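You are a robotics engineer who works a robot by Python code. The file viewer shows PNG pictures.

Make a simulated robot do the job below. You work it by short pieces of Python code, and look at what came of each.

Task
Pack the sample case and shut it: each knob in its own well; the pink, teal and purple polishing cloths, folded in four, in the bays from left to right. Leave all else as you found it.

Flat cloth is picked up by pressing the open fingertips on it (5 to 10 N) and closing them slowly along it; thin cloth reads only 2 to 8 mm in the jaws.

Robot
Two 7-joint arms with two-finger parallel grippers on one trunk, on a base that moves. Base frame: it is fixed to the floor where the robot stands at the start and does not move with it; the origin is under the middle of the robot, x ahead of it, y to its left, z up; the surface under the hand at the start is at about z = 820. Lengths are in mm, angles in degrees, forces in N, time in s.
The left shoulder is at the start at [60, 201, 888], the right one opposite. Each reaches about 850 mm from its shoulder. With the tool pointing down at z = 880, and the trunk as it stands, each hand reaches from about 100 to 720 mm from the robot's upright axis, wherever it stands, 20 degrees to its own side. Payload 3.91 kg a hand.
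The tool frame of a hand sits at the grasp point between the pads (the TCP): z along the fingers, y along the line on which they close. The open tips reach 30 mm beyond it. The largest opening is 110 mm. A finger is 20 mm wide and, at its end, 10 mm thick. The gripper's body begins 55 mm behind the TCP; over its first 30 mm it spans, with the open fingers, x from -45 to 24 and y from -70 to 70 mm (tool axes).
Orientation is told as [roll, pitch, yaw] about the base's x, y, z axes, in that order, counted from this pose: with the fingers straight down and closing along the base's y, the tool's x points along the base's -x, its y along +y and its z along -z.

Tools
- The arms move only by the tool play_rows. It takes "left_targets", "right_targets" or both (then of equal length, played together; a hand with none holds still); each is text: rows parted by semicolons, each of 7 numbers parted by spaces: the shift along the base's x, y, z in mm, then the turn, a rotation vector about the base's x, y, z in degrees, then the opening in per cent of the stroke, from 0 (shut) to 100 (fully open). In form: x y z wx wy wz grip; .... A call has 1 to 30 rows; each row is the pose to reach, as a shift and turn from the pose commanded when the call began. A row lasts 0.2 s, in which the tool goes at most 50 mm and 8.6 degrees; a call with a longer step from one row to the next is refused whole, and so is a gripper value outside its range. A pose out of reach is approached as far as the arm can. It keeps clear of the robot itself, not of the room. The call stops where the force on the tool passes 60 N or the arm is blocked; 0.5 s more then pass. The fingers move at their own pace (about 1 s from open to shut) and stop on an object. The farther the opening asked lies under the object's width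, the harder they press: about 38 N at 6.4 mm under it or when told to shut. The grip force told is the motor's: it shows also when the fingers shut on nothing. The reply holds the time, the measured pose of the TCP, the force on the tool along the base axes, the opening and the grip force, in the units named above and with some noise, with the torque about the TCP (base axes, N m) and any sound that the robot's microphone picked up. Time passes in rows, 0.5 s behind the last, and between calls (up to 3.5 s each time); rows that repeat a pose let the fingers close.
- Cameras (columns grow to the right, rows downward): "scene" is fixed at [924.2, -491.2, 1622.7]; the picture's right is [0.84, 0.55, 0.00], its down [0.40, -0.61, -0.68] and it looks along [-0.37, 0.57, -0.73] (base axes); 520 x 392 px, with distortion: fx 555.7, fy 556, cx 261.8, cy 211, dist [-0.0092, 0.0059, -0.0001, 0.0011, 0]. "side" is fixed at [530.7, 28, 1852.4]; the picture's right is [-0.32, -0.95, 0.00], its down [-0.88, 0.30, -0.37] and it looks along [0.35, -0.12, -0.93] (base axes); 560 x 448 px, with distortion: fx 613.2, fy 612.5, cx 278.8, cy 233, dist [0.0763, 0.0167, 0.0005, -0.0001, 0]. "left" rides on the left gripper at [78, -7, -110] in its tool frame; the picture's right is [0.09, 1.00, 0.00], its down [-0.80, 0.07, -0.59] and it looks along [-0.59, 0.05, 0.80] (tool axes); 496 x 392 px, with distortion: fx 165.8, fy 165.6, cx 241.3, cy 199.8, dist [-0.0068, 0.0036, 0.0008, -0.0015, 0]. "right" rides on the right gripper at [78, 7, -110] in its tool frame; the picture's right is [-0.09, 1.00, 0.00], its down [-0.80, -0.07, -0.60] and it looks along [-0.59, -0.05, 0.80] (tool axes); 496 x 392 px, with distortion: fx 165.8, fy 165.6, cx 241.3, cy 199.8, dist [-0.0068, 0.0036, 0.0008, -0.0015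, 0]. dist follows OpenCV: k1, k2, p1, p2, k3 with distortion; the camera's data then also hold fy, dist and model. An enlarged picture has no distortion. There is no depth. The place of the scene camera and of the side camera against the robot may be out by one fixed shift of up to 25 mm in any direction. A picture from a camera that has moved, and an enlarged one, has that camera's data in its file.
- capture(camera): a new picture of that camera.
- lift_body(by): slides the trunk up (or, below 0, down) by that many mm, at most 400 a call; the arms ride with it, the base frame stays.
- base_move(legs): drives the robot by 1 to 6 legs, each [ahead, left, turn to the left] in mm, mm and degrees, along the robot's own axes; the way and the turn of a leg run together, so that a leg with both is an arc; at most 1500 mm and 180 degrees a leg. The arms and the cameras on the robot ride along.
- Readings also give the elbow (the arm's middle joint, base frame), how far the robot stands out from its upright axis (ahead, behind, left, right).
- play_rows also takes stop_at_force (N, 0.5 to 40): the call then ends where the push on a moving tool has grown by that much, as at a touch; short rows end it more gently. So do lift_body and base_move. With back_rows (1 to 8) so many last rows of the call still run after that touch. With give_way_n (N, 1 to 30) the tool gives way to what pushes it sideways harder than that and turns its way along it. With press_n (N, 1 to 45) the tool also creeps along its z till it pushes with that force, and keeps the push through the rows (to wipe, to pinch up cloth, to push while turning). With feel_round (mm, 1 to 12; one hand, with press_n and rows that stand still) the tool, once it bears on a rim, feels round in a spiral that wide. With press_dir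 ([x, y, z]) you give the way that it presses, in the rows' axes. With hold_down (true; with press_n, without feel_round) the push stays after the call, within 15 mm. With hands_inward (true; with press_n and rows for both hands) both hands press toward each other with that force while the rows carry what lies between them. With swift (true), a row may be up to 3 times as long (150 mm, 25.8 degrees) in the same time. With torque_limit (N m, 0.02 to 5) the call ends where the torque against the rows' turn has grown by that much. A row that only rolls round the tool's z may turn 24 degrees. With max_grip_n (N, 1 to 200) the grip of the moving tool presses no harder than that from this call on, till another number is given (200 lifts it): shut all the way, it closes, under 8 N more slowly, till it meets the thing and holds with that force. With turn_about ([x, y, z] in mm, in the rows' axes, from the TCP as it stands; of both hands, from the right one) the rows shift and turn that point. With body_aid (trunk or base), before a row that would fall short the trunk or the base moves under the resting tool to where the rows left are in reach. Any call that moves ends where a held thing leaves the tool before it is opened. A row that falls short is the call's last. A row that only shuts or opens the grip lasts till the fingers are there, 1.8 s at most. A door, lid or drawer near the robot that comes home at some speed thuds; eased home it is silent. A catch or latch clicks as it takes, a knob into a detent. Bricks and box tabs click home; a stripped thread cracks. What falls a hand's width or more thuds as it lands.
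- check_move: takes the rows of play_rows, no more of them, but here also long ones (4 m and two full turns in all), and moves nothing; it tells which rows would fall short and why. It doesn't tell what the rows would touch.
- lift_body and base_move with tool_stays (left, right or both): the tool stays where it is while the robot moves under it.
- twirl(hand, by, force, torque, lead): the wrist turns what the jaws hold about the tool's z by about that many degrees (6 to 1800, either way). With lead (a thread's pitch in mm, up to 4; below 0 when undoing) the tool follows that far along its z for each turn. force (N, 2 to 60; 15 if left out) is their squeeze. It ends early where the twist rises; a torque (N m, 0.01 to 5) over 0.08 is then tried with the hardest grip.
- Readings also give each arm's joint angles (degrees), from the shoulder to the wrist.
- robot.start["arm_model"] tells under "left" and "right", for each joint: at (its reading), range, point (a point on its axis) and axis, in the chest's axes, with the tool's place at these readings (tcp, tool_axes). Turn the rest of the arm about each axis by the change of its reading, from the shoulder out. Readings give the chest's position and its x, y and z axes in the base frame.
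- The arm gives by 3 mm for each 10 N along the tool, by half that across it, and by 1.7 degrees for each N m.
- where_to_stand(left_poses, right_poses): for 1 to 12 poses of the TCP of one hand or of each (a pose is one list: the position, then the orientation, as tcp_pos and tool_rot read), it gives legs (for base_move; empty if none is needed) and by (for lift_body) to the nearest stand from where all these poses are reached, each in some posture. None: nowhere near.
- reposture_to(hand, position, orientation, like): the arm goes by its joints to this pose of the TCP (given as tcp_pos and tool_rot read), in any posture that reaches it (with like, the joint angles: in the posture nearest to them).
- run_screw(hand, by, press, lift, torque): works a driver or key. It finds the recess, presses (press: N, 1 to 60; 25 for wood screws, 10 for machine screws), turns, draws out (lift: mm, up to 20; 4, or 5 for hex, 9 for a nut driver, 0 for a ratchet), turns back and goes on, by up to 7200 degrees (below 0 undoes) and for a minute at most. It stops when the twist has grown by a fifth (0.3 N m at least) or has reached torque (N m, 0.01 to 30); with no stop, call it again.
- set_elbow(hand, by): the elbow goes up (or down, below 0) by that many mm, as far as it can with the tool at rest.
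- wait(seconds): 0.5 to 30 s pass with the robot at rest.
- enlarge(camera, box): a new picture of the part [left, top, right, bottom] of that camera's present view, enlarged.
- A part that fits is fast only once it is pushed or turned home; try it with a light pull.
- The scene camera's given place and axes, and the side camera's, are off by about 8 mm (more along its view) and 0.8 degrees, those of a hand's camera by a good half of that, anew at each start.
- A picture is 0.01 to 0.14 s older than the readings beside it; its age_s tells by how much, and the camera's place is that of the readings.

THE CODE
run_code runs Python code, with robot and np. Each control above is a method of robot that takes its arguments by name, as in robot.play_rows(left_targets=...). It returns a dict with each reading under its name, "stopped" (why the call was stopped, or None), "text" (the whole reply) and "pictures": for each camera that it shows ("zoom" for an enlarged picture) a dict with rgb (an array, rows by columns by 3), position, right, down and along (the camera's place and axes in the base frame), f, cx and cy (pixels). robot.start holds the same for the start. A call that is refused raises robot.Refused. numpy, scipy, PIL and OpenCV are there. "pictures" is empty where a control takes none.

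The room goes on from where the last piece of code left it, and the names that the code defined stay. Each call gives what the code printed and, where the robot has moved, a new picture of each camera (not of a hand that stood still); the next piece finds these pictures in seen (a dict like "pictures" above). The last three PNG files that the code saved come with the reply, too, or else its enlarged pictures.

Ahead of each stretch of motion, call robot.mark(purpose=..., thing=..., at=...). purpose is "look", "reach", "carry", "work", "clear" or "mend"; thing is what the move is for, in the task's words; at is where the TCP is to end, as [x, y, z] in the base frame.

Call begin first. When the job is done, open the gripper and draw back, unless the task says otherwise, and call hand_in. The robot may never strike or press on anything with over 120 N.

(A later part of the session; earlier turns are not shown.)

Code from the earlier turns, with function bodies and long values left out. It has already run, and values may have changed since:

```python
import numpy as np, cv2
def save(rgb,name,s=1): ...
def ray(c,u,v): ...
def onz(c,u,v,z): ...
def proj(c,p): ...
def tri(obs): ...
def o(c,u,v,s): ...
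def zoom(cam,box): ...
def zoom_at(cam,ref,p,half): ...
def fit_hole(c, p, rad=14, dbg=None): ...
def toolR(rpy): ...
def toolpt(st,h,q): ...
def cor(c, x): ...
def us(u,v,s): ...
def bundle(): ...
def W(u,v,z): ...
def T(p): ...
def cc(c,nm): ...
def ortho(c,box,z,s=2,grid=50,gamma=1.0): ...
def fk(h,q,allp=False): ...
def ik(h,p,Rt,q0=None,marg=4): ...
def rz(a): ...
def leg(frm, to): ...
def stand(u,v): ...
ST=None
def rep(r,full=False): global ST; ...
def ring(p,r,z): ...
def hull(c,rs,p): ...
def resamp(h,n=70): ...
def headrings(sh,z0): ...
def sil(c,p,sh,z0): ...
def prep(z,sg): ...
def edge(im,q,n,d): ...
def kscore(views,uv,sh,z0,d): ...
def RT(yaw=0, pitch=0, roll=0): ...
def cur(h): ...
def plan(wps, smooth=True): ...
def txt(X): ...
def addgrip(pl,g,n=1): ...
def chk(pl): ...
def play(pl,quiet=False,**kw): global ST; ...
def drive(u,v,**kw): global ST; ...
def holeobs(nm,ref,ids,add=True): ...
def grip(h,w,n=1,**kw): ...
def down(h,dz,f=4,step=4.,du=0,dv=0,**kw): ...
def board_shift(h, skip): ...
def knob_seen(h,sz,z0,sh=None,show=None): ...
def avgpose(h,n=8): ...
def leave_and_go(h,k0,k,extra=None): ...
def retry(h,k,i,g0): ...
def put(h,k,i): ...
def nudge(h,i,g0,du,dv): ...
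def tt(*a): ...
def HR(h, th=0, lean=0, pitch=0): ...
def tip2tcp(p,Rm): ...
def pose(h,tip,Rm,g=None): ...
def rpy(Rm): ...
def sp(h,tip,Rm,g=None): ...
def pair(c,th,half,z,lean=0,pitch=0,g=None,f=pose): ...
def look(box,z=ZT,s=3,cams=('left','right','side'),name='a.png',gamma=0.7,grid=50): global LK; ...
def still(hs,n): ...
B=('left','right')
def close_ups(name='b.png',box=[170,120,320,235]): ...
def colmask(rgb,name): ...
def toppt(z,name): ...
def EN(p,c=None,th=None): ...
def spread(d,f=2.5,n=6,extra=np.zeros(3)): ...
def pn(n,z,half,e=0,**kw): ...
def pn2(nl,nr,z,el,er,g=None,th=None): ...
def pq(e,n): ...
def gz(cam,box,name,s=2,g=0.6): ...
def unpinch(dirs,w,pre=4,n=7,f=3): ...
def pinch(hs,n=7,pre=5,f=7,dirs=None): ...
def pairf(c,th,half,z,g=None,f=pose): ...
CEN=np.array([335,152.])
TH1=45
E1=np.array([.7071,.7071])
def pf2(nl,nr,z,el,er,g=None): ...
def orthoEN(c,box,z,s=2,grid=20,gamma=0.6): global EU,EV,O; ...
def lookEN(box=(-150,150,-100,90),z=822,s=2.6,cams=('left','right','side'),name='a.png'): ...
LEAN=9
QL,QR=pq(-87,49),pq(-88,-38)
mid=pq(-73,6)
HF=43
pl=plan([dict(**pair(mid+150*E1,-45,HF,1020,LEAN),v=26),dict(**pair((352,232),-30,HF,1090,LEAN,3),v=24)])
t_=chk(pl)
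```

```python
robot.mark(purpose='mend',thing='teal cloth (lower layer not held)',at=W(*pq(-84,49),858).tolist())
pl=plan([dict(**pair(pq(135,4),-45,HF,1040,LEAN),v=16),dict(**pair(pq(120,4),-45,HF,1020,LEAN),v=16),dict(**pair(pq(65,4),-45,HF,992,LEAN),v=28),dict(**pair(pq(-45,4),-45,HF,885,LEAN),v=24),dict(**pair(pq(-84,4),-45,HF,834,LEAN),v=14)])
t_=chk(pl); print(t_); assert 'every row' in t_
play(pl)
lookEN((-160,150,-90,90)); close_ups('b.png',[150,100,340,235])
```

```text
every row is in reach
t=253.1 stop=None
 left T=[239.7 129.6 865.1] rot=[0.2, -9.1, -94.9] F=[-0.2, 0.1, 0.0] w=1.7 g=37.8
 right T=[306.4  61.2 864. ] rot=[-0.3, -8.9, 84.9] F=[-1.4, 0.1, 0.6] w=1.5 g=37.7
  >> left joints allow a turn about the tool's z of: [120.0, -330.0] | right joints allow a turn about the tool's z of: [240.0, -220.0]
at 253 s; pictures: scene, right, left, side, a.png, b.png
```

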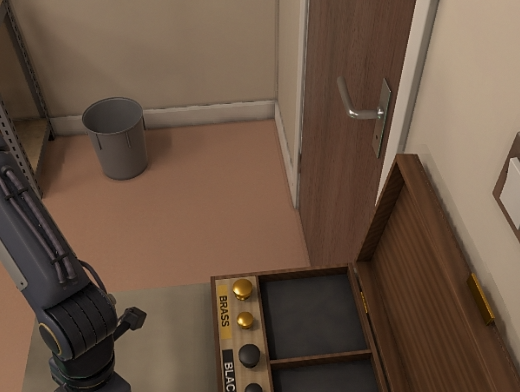

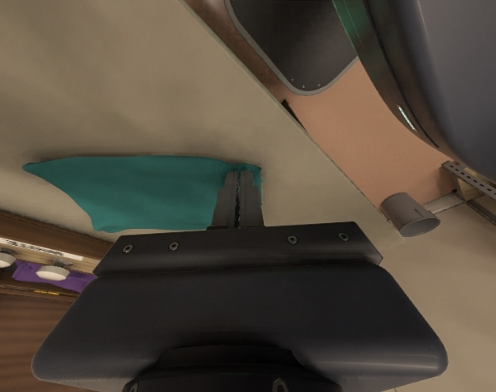

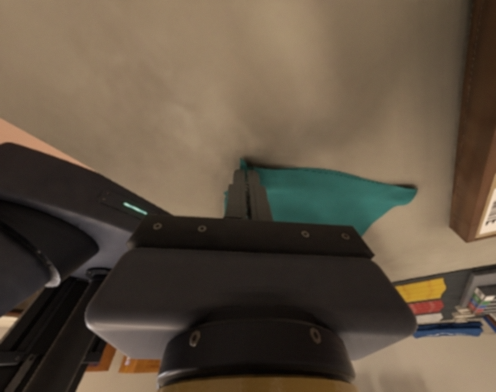

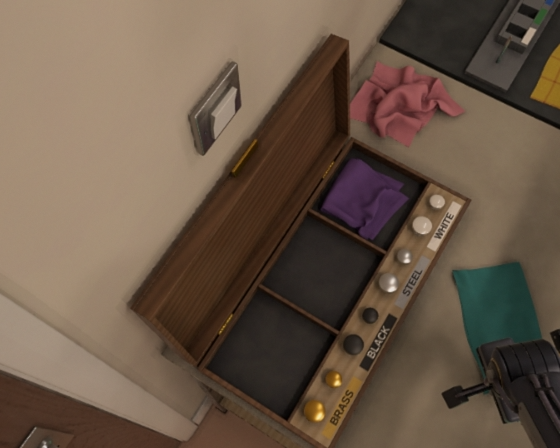

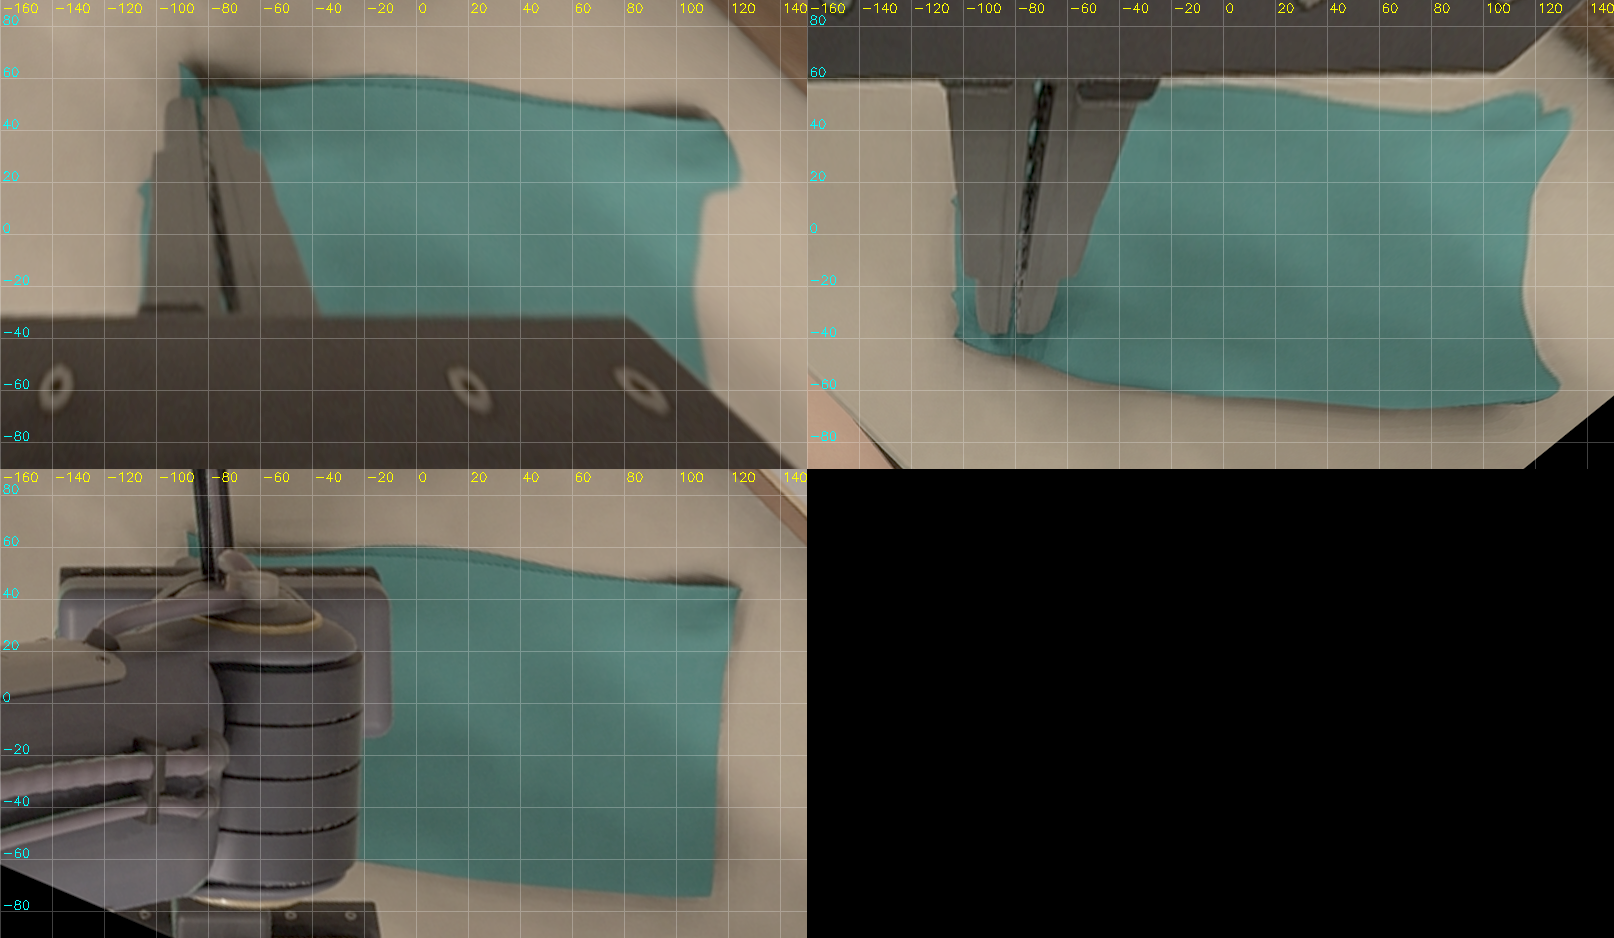

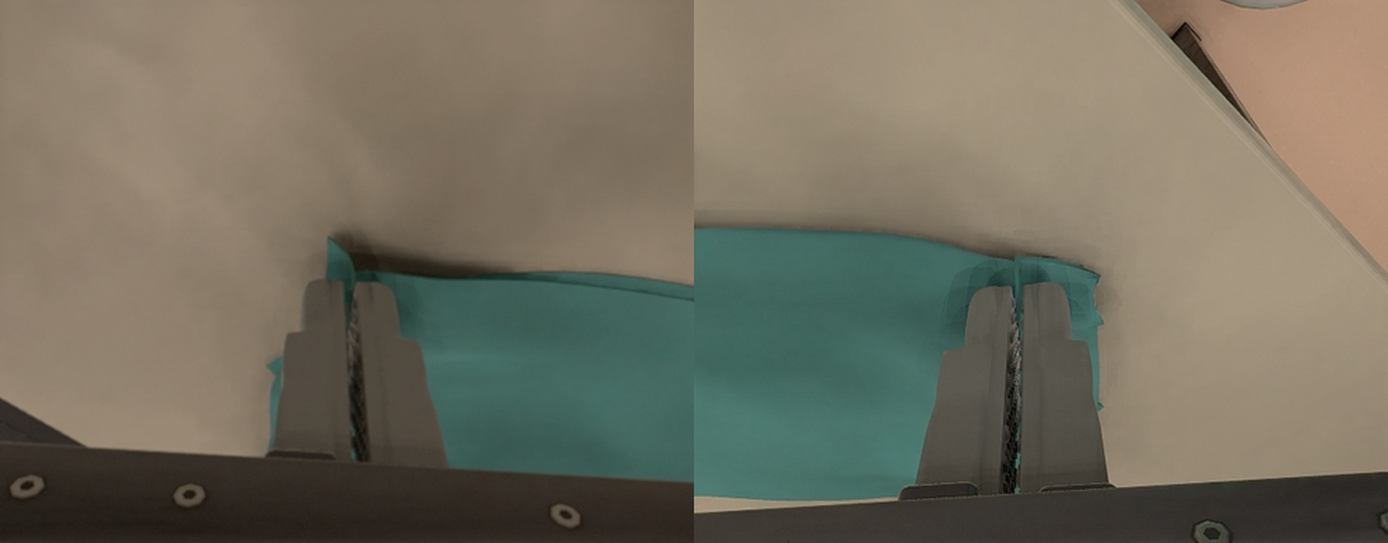

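```python
robot.mark(purpose='mend',thing='teal cloth (corner folded under)',at=W(*pq(-90,49),915).tolist())
gz('left',[360,165,435,225],'c.png',1.3,0.45)
play(plan([dict(**pair(pq(-90,4),-45,HF,885,LEAN),v=14)]))
close_ups('b.png',[150,100,340,235]); gz('scene',[20,310,130,392],'a.png',1.5,0.5);
```

```text
t=254.8 stop=None
 left T=[234.8 127.  913.9] rot=[0.2, -9.1, -94.9] F=[-0.6, 0.5, -0.5] w=1.7 g=37.8
 right T=[302.6  56.7 914.3] rot=[0.1, -8.7, 84.9] F=[0.2, -0.5, -0.4] w=1.5 g=38.2
  >> left joints allow a turn about the tool's z of: [120.0, -320.0] | right joints allow a turn about the tool's z of: [220.0, -220.0]
at 255 s; pictures: scene, right, left, side, c.png, b.png, a.png
```

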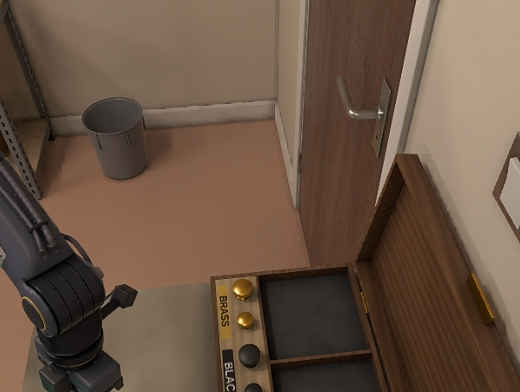

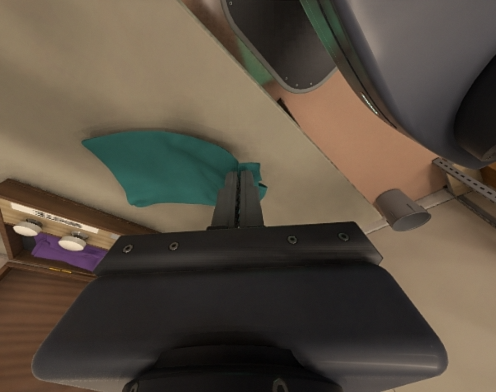

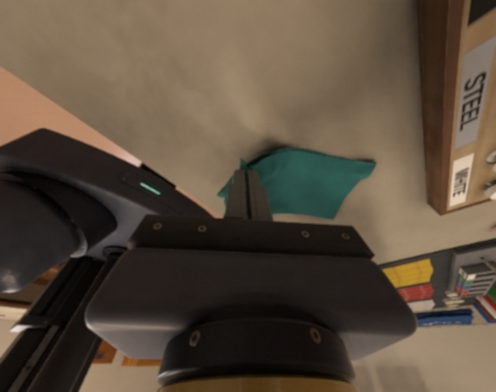

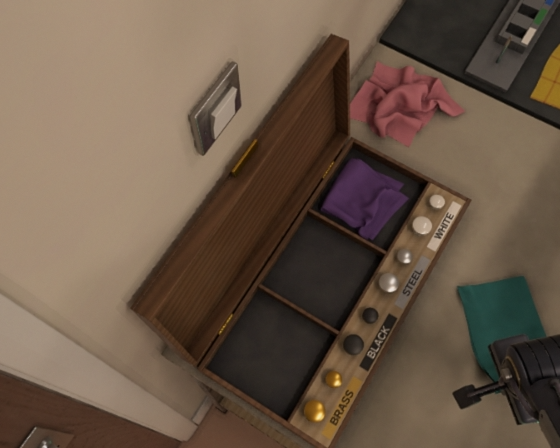

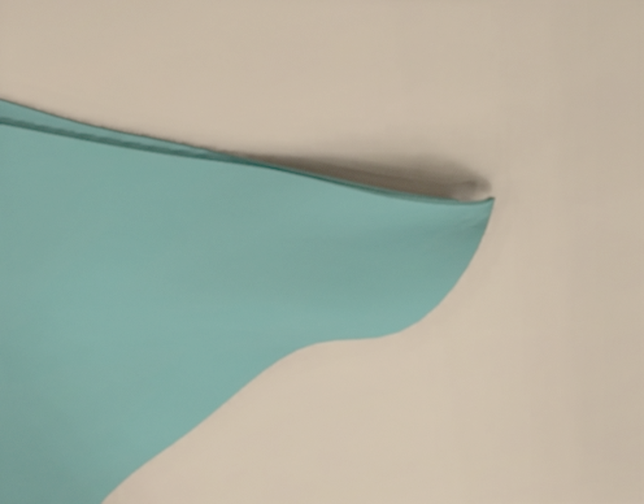

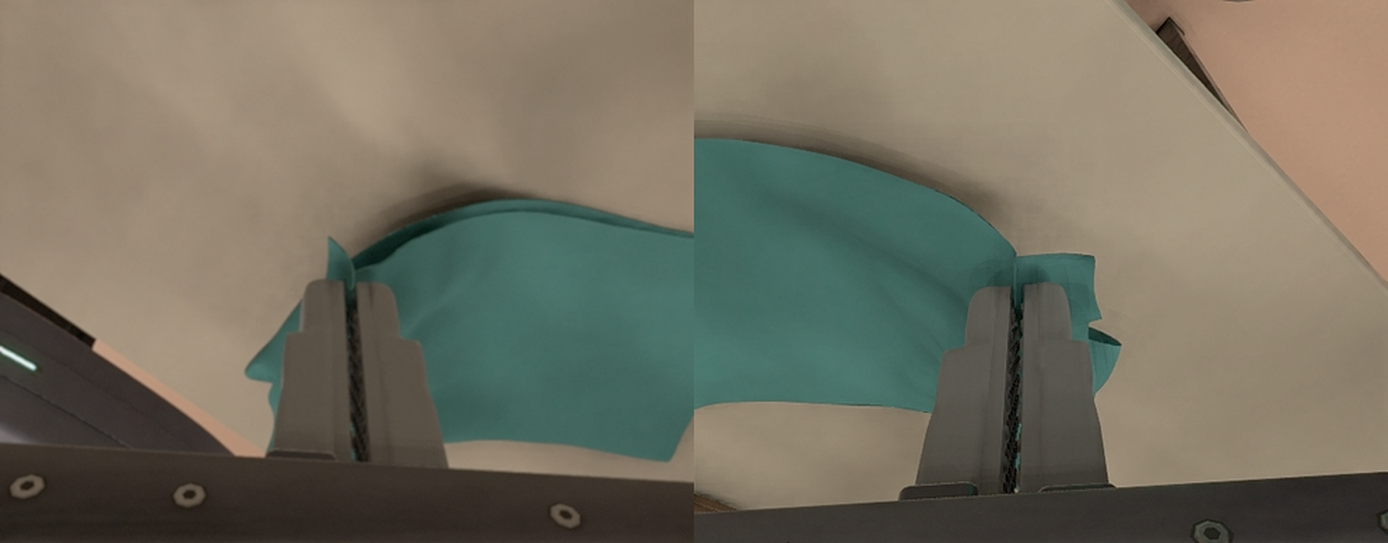

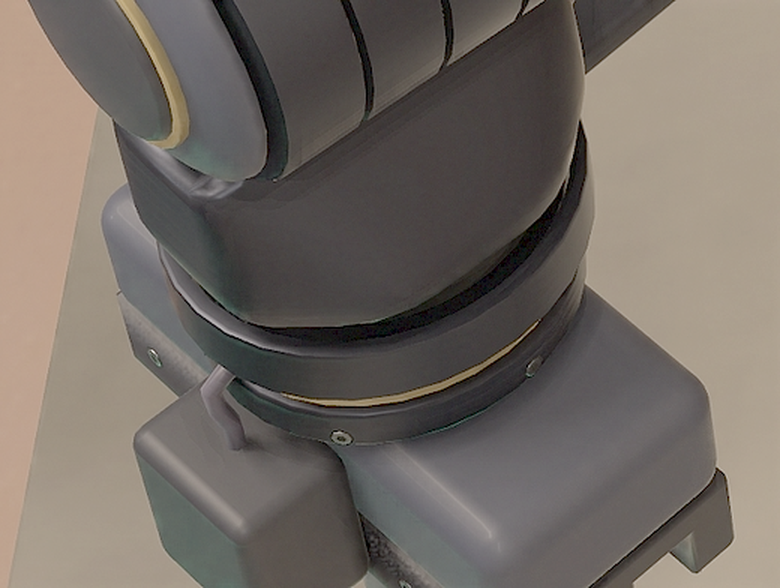

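```python
play(plan([dict(**pair(pq(-96,6),-45,HF,868,LEAN),v=10),dict(**pair(pq(-60,-2),-45,HF,848,LEAN),v=16),dict(**pair(pq(-42,-6),-45,HF,833,LEAN),v=12)]))
close_ups('b.png',[150,100,340,235]); lookEN((-160,150,-90,90))
```

```text
t=257.0 stop=None
 left T=[274.5 148.6 861.5] rot=[-0.4, -8.8, -95.1] F=[-0.7, -0.1, 1.1] w=1.7 g=37.9
 right T=[342.2  84.9 863.7] rot=[0.1, -9.5, 85.1] F=[0.0, 0.7, 1.1] w=1.5 g=38.1
  >> left joints allow a turn about the tool's z of: [110.0, -320.0] | right joints allow a turn about the tool's z of: [170.0, -170.0]
at 257 s; pictures: scene, right, left, side, b.png, a.png
```

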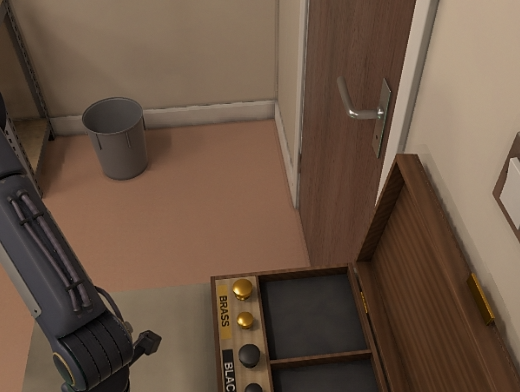

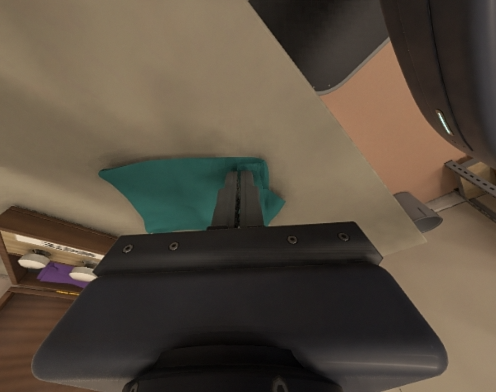

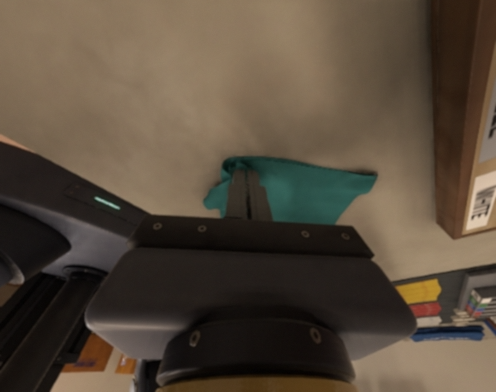

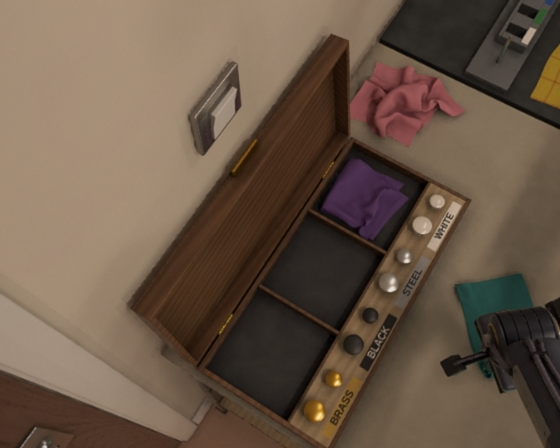

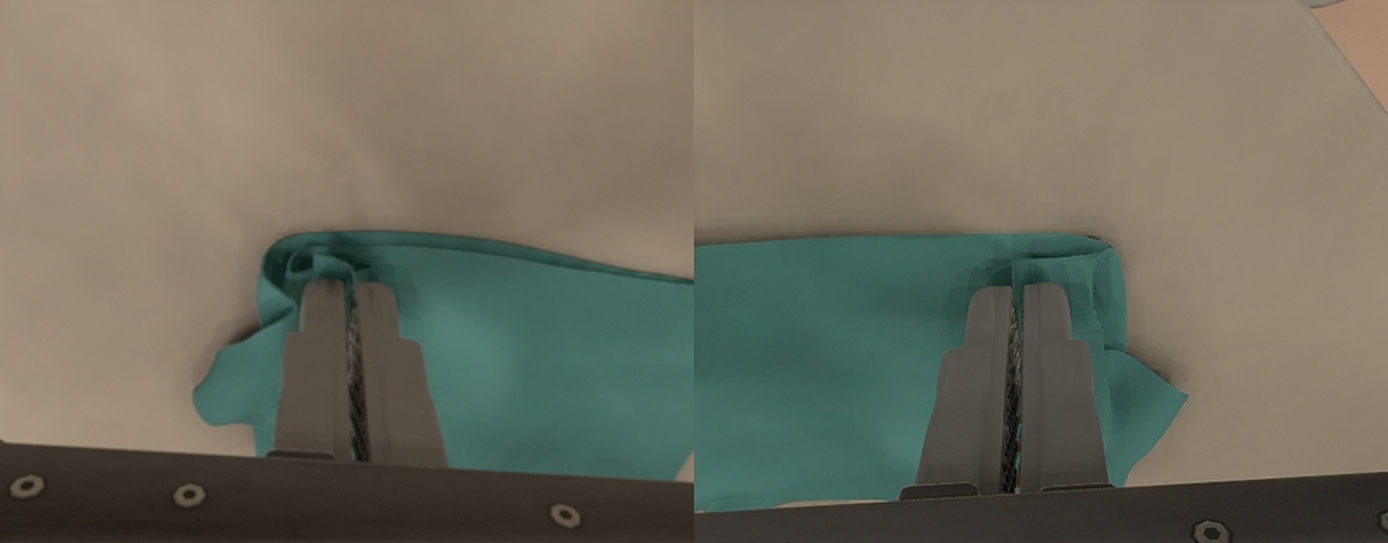

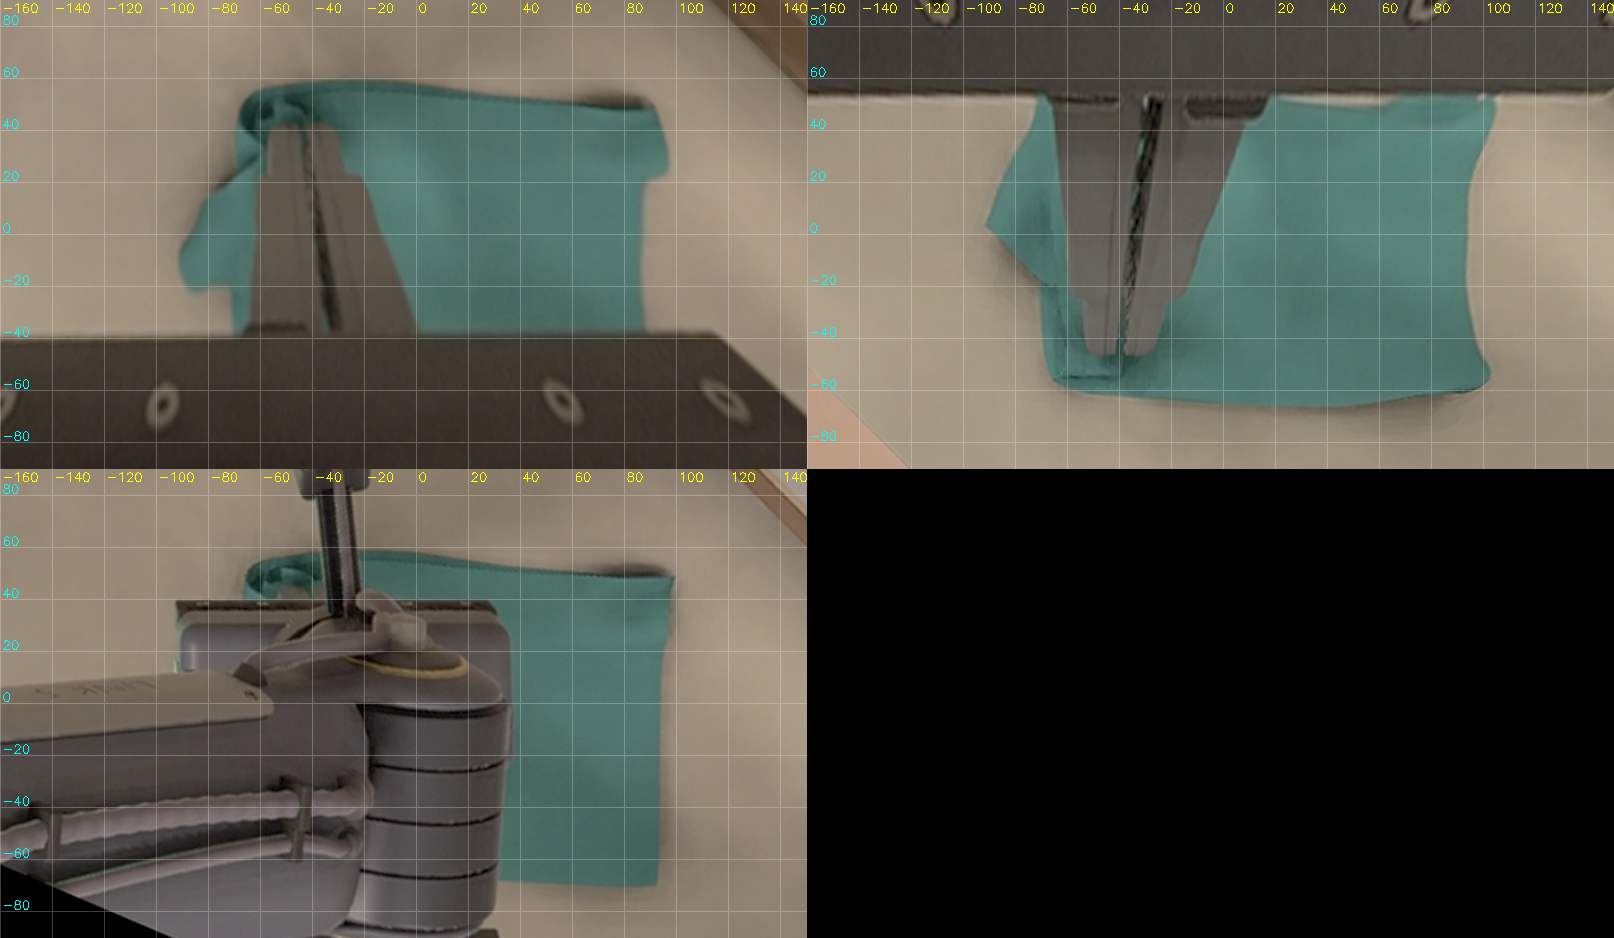

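```python
play(plan([dict(**pair(pq(-60,-14),-45,HF,838,LEAN),v=12),dict(**pair(pq(-100,-14),-45,HF,832,LEAN),v=12)]))
close_ups('b.png',[150,100,340,235]); lookEN((-160,150,-100,80))
```

```text
t=258.9 stop=None
 left T=[240.7 106.3 860.7] rot=[0.0, -9.3, -95.1] F=[0.4, 0.3, 1.0] w=1.7 g=38.1
 right T=[307.4  36.9 861.2] rot=[-0.2, -9.1, 85.0] F=[-0.5, -0.6, -0.4] w=1.5 g=37.6
  >> left joints allow a turn about the tool's z of: [120.0, -330.0] | right joints allow a turn about the tool's z of: [230.0, -230.0]
at 259 s; pictures: scene, right, left, side, b.png, a.png
```

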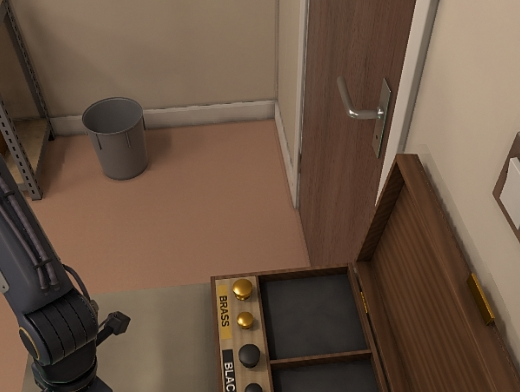

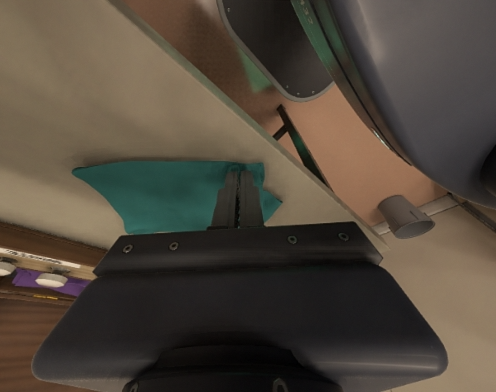

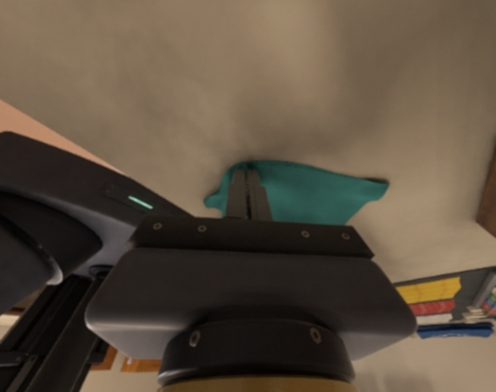

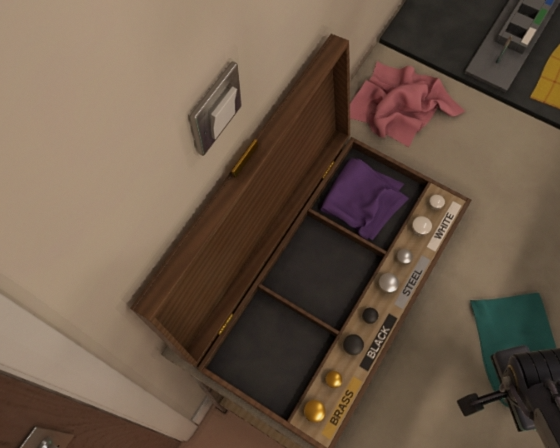

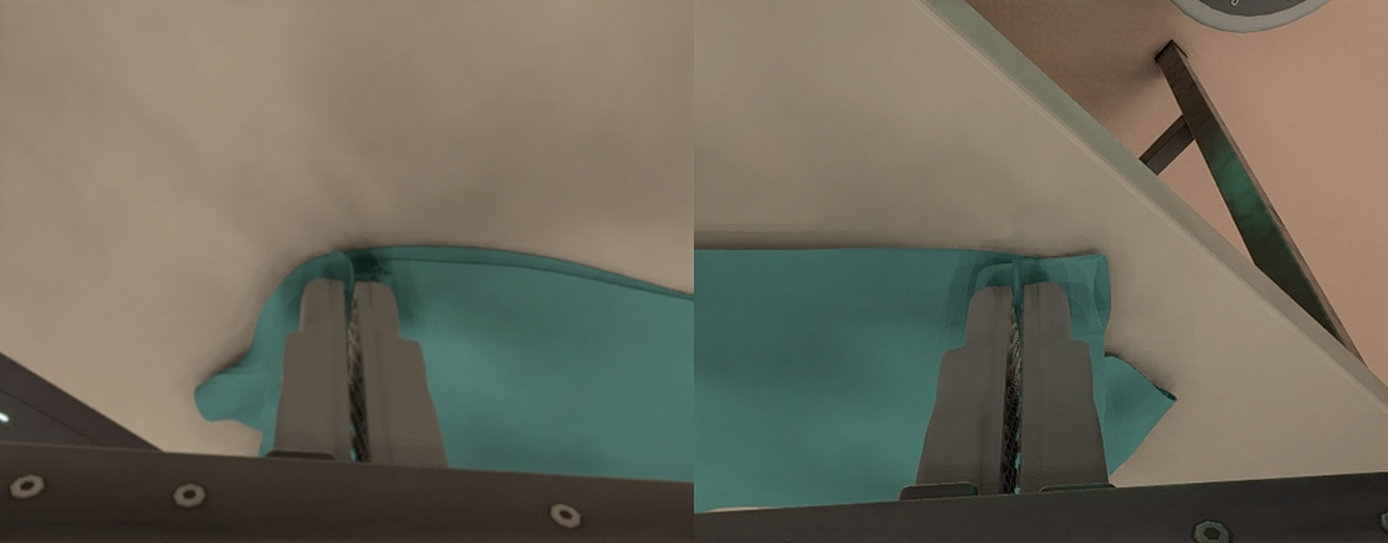

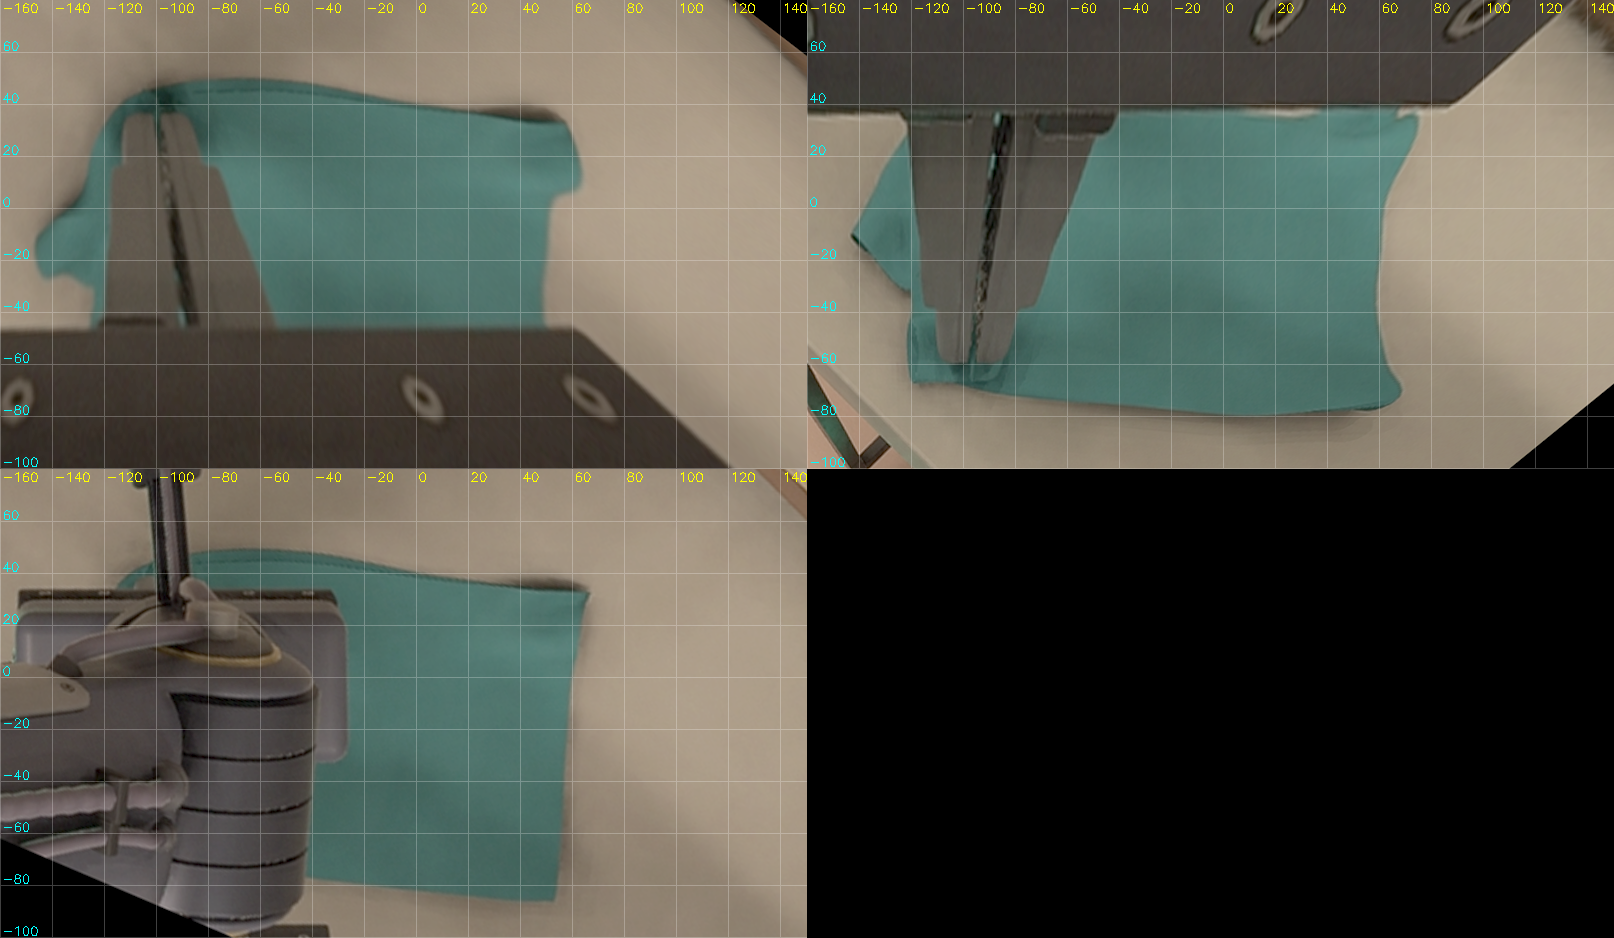

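```python
robot.mark(purpose='mend',thing='teal cloth (hang it straight)',at=W(*pq(130,49),1078).tolist())
pl=plan([dict(**pair(pq(-85,-12),-45,HF,870,LEAN),v=18),dict(**pair(pq(45,-5),-45,HF,1035,LEAN),v=30),dict(**pair(pq(135,4),-45,HF,1050,LEAN),v=22)])
t_=chk(pl); print(t_); assert 'every row' in t_
play(pl)
close_ups('b.png',[150,70,340,235]); gz('side',[430,190,560,330],'a.png',1.5,0.5);
```

```text
left hand would fall short: row 16 (row 16: joint 6 at its end (1 is at the shoulder); short by 4.0 mm and 0.0 degrees; the last pose is in reach with the trunk moved by 50.0 mm; with body_aid the robot looks for a place from which the rows are in reach)
Traceback (most recent call last):
  File "code80", line 4, in <module>
    t_=chk(pl); print(t_); assert 'every row' in t_
                                  ^^^^^^^^^^^^^^^^^
AssertionError
at 259 s; pictures: scene, side
```

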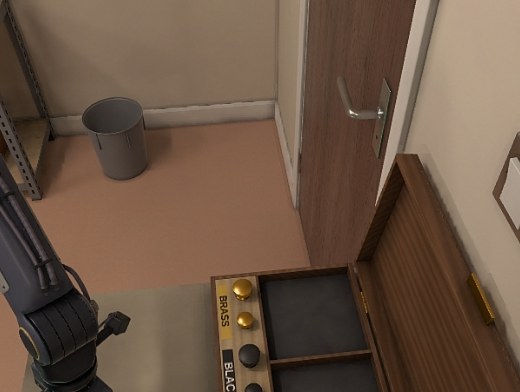

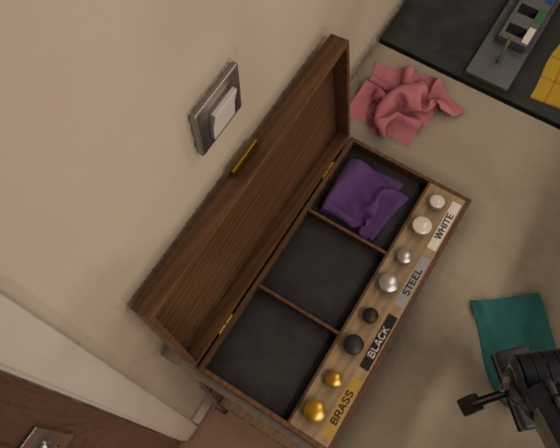

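```python
pl=plan([dict(**pair(pq(-85,-12),-45,HF,870,LEAN),v=18),dict(**pair(pq(45,-5),-45,HF,1035,LEAN),v=30),dict(**pair(pq(122,4),-45,HF,1045,LEAN,4),v=22)])
t_=chk(pl); print(t_); assert 'every row' in t_
play(pl)
close_ups('b.png',[150,70,340,235]); gz('side',[430,190,560,330],'a.png',1.5,0.5);
```

```text
every row is in reach
t=263.1 stop=None
 left T=[ 382.4  274.4 1076.3] rot=[4.0, -9.0, -95.8] F=[-0.1, -0.1, -0.5] w=1.7 g=37.2
 right T=[ 451.3  206.9 1075.6] rot=[-3.9, -8.7, 85.5] F=[0.0, -0.4, 0.5] w=1.5 g=37.7
  >> left joints allow a turn about the tool's z of: [80.0, -280.0] | right joints allow a turn about the tool's z of: [200.0, -150.0]
at 264 s; pictures: scene, right, left, side, b.png, a.png
```

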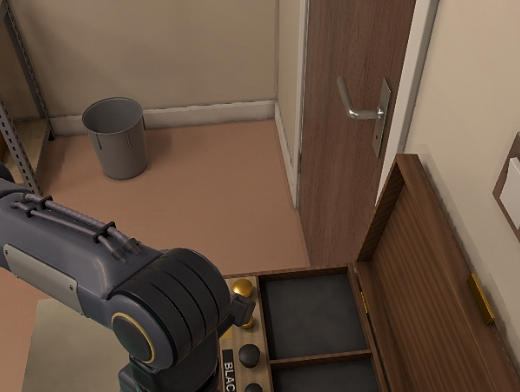

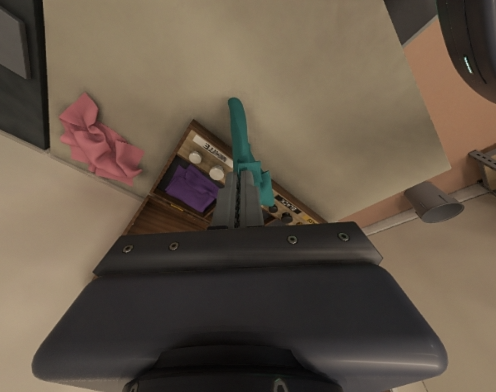

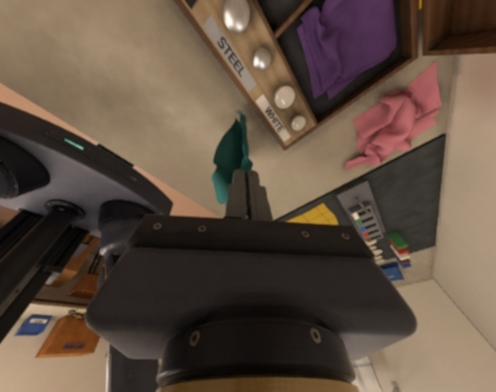

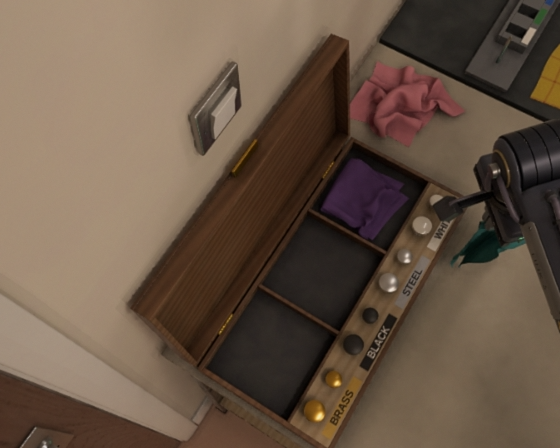

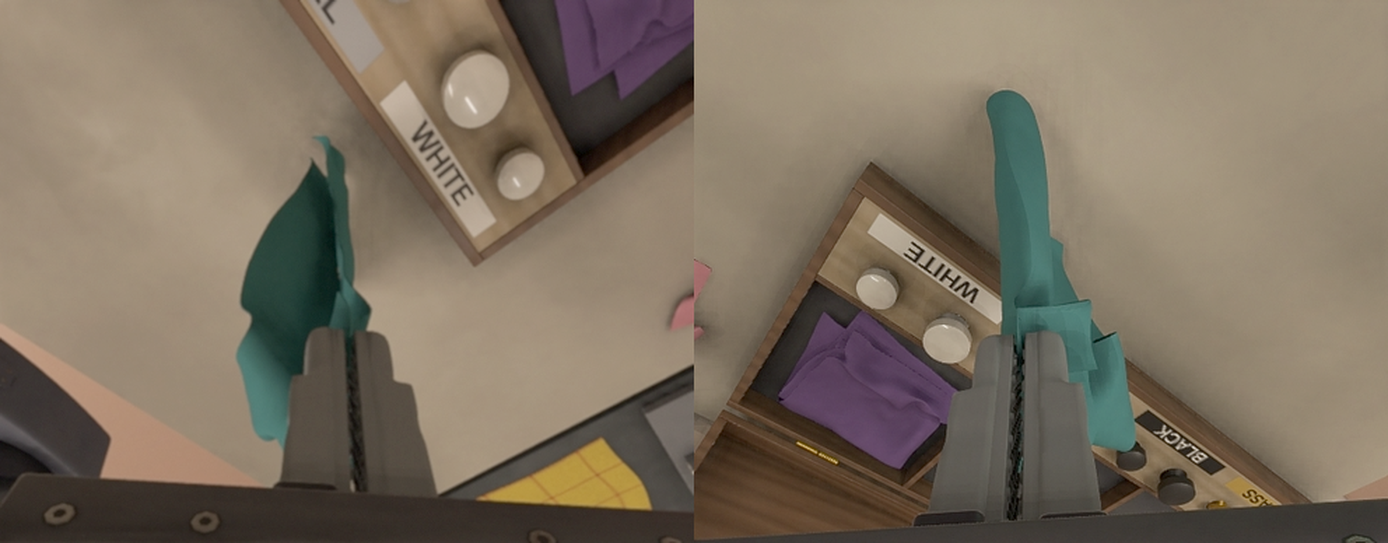

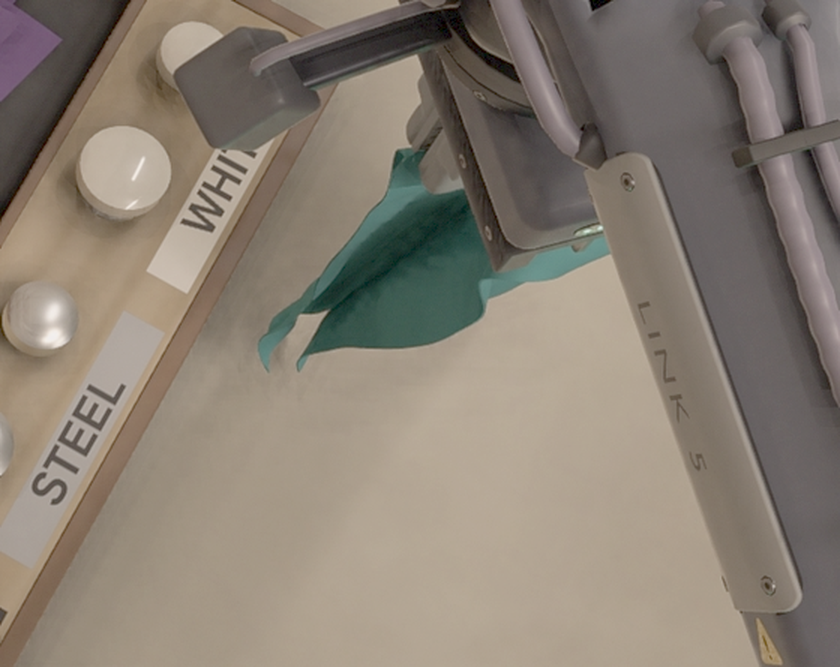

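```python
import inspect
rep(ST)
a=robot.capture(camera='scene')['pictures']['scene']['rgb']; b=robot.capture(camera='side')['pictures']['side']['rgb']
A=np.zeros((448,520+560,3)); A[:392,:520]=a; A[:,520:]=b
save(A,'a.png',1.5)
z=gz('scene',[120,80,330,260],'b.png',2,0.7)
save(np.hstack([np.clip((robot.capture(camera=h)['pictures'][h]['rgb']/255.)**0.7*255,0,255) for h in B]),'c.png',1.6)
```

```text
t=263.1 stop=None
 left T=[ 382.4  274.4 1076.3] rot=[4.0, -9.0, -95.8] F=[-0.1, -0.1, -0.5] w=1.7 g=37.2
 right T=[ 451.3  206.9 1075.6] rot=[-3.9, -8.7, 85.5] F=[0.0, -0.4, 0.5] w=1.5 g=37.7
at 264 s; pictures: a.png, b.png, c.png
```

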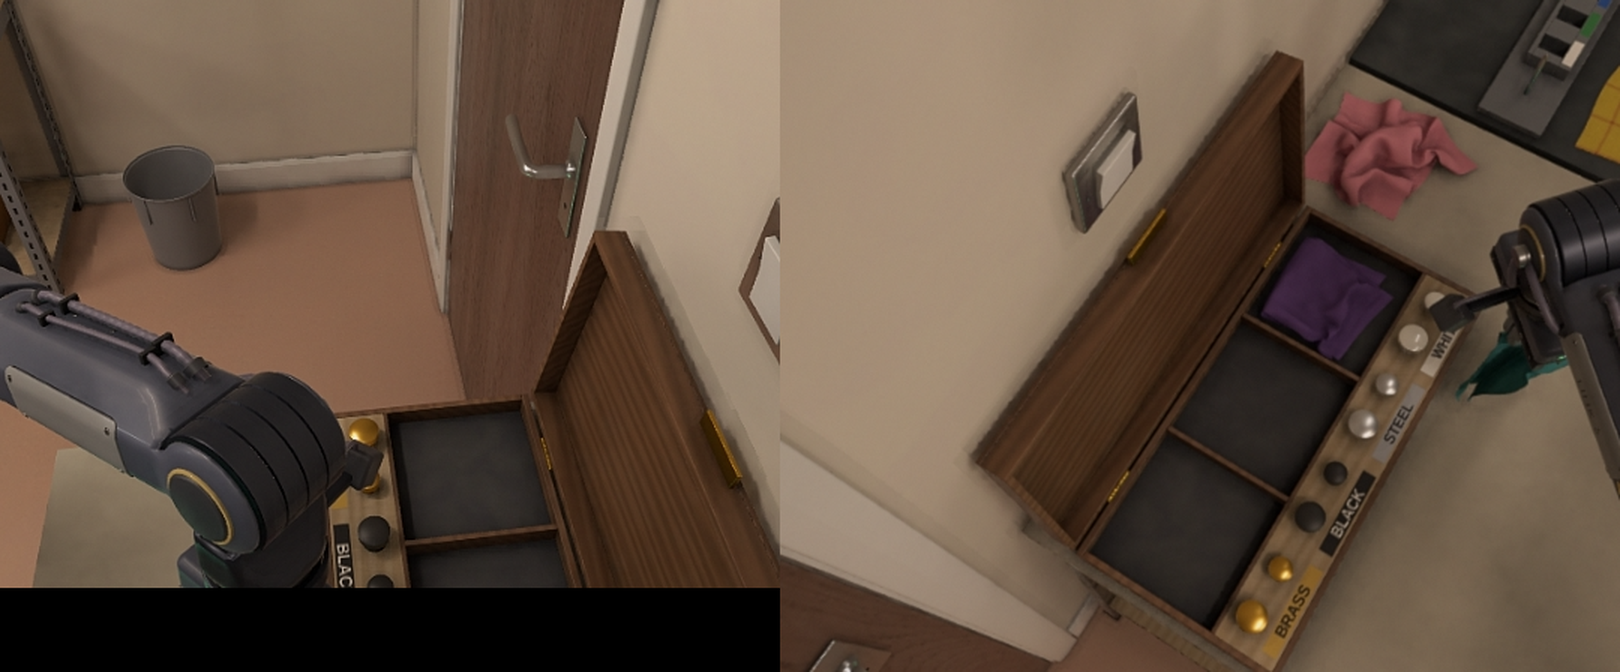

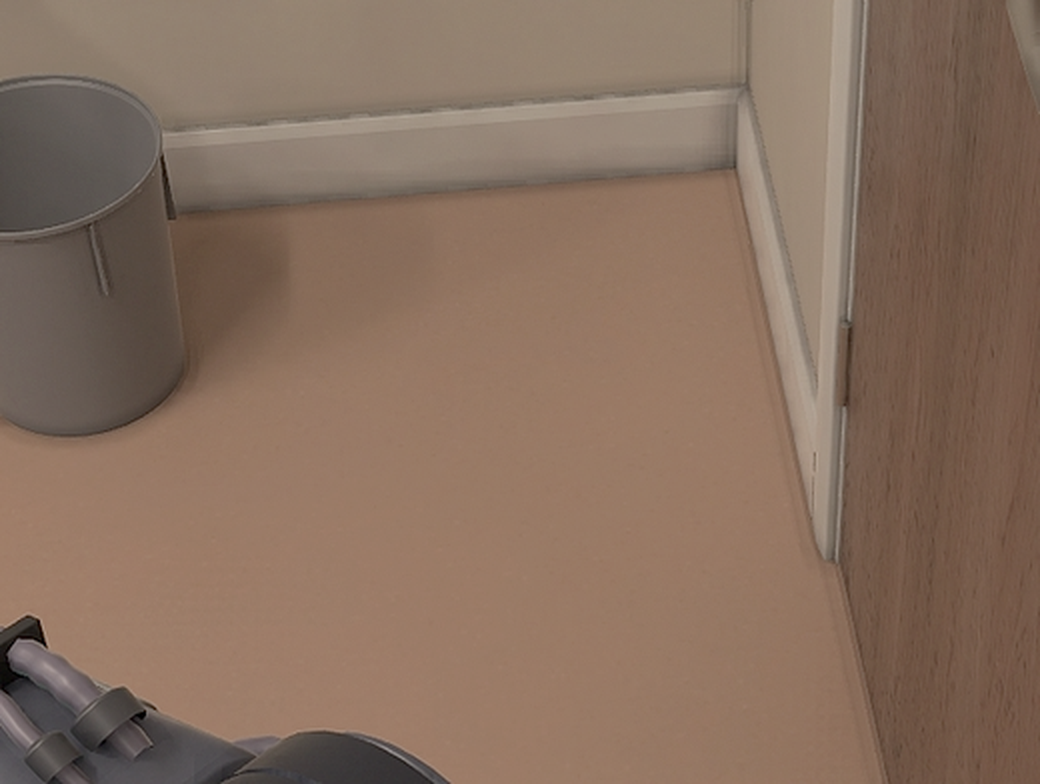

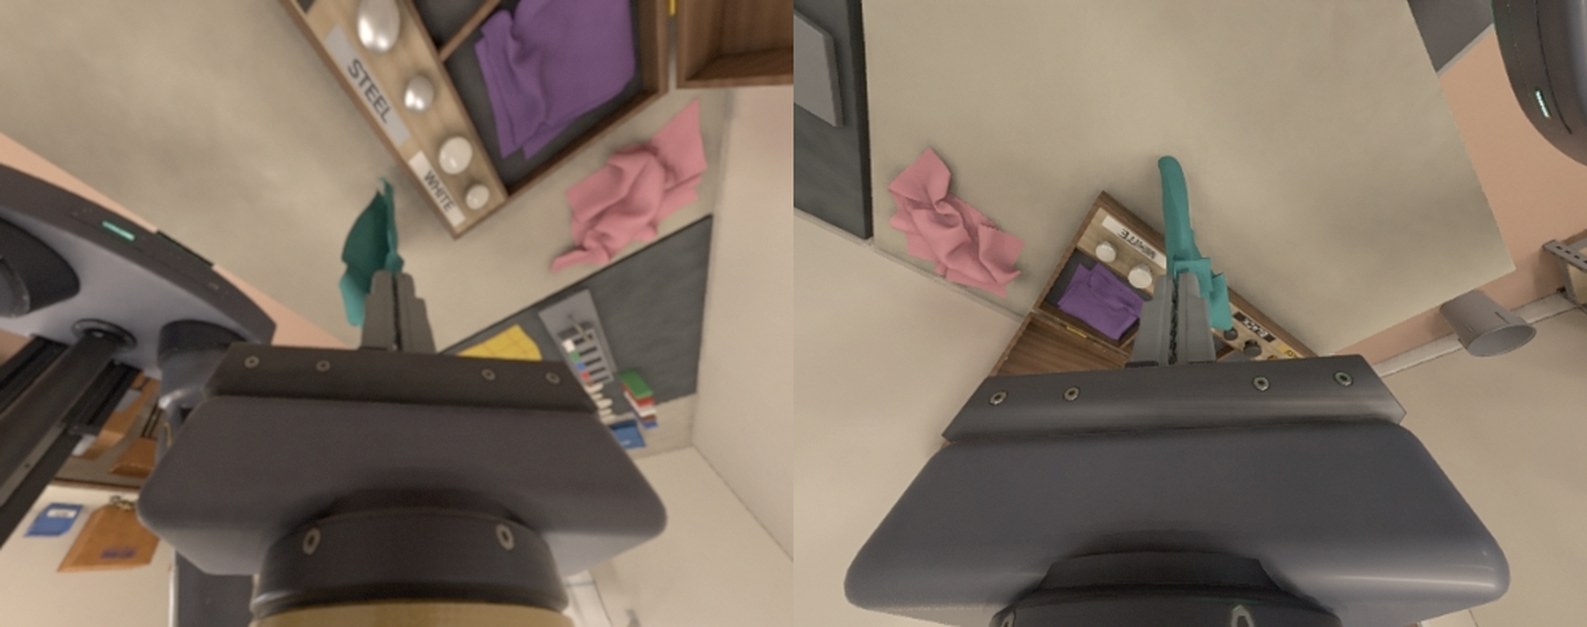

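```python
print(HF,LEAN,CEN,TH1)
pl=plan([dict(**pair(pq(119,4),-45,HF,1022,LEAN,4),v=16),
         dict(**pair(pq(65,4),-45,HF,992,LEAN,4),v=18),
         dict(**pair(pq(-45,4),-45,HF,885,LEAN,4),v=24),
         dict(**pair(pq(-92,4),-45,HF,834,LEAN,0),v=18)])
print(len(pl['left']),chk(pl))
robot.mark(purpose='mend',thing='teal polishing cloth',at=W(*pq(-92,4),864).tolist())
play(pl)
lookEN((-150,150,-100,90))
```

```text
43 9 [335. 152.] 45
18 every row is in reach
t=268.6 stop=None
 left T=[233.6 123.2 862.1] rot=[0.2, -9.0, -94.8] F=[-0.9, 1.0, 0.1] w=1.7 g=38.4
 right T=[297.2  55.3 861.9] rot=[-0.4, -9.1, 84.8] F=[-0.2, 0.4, -0.4] w=1.5 g=38.6
  >> left joints allow a turn about the tool's z of: [120.0, -170.0] | right joints allow a turn about the tool's z of: [170.0, -170.0]
at 269 s; pictures: scene, right, left, side, a.png
```

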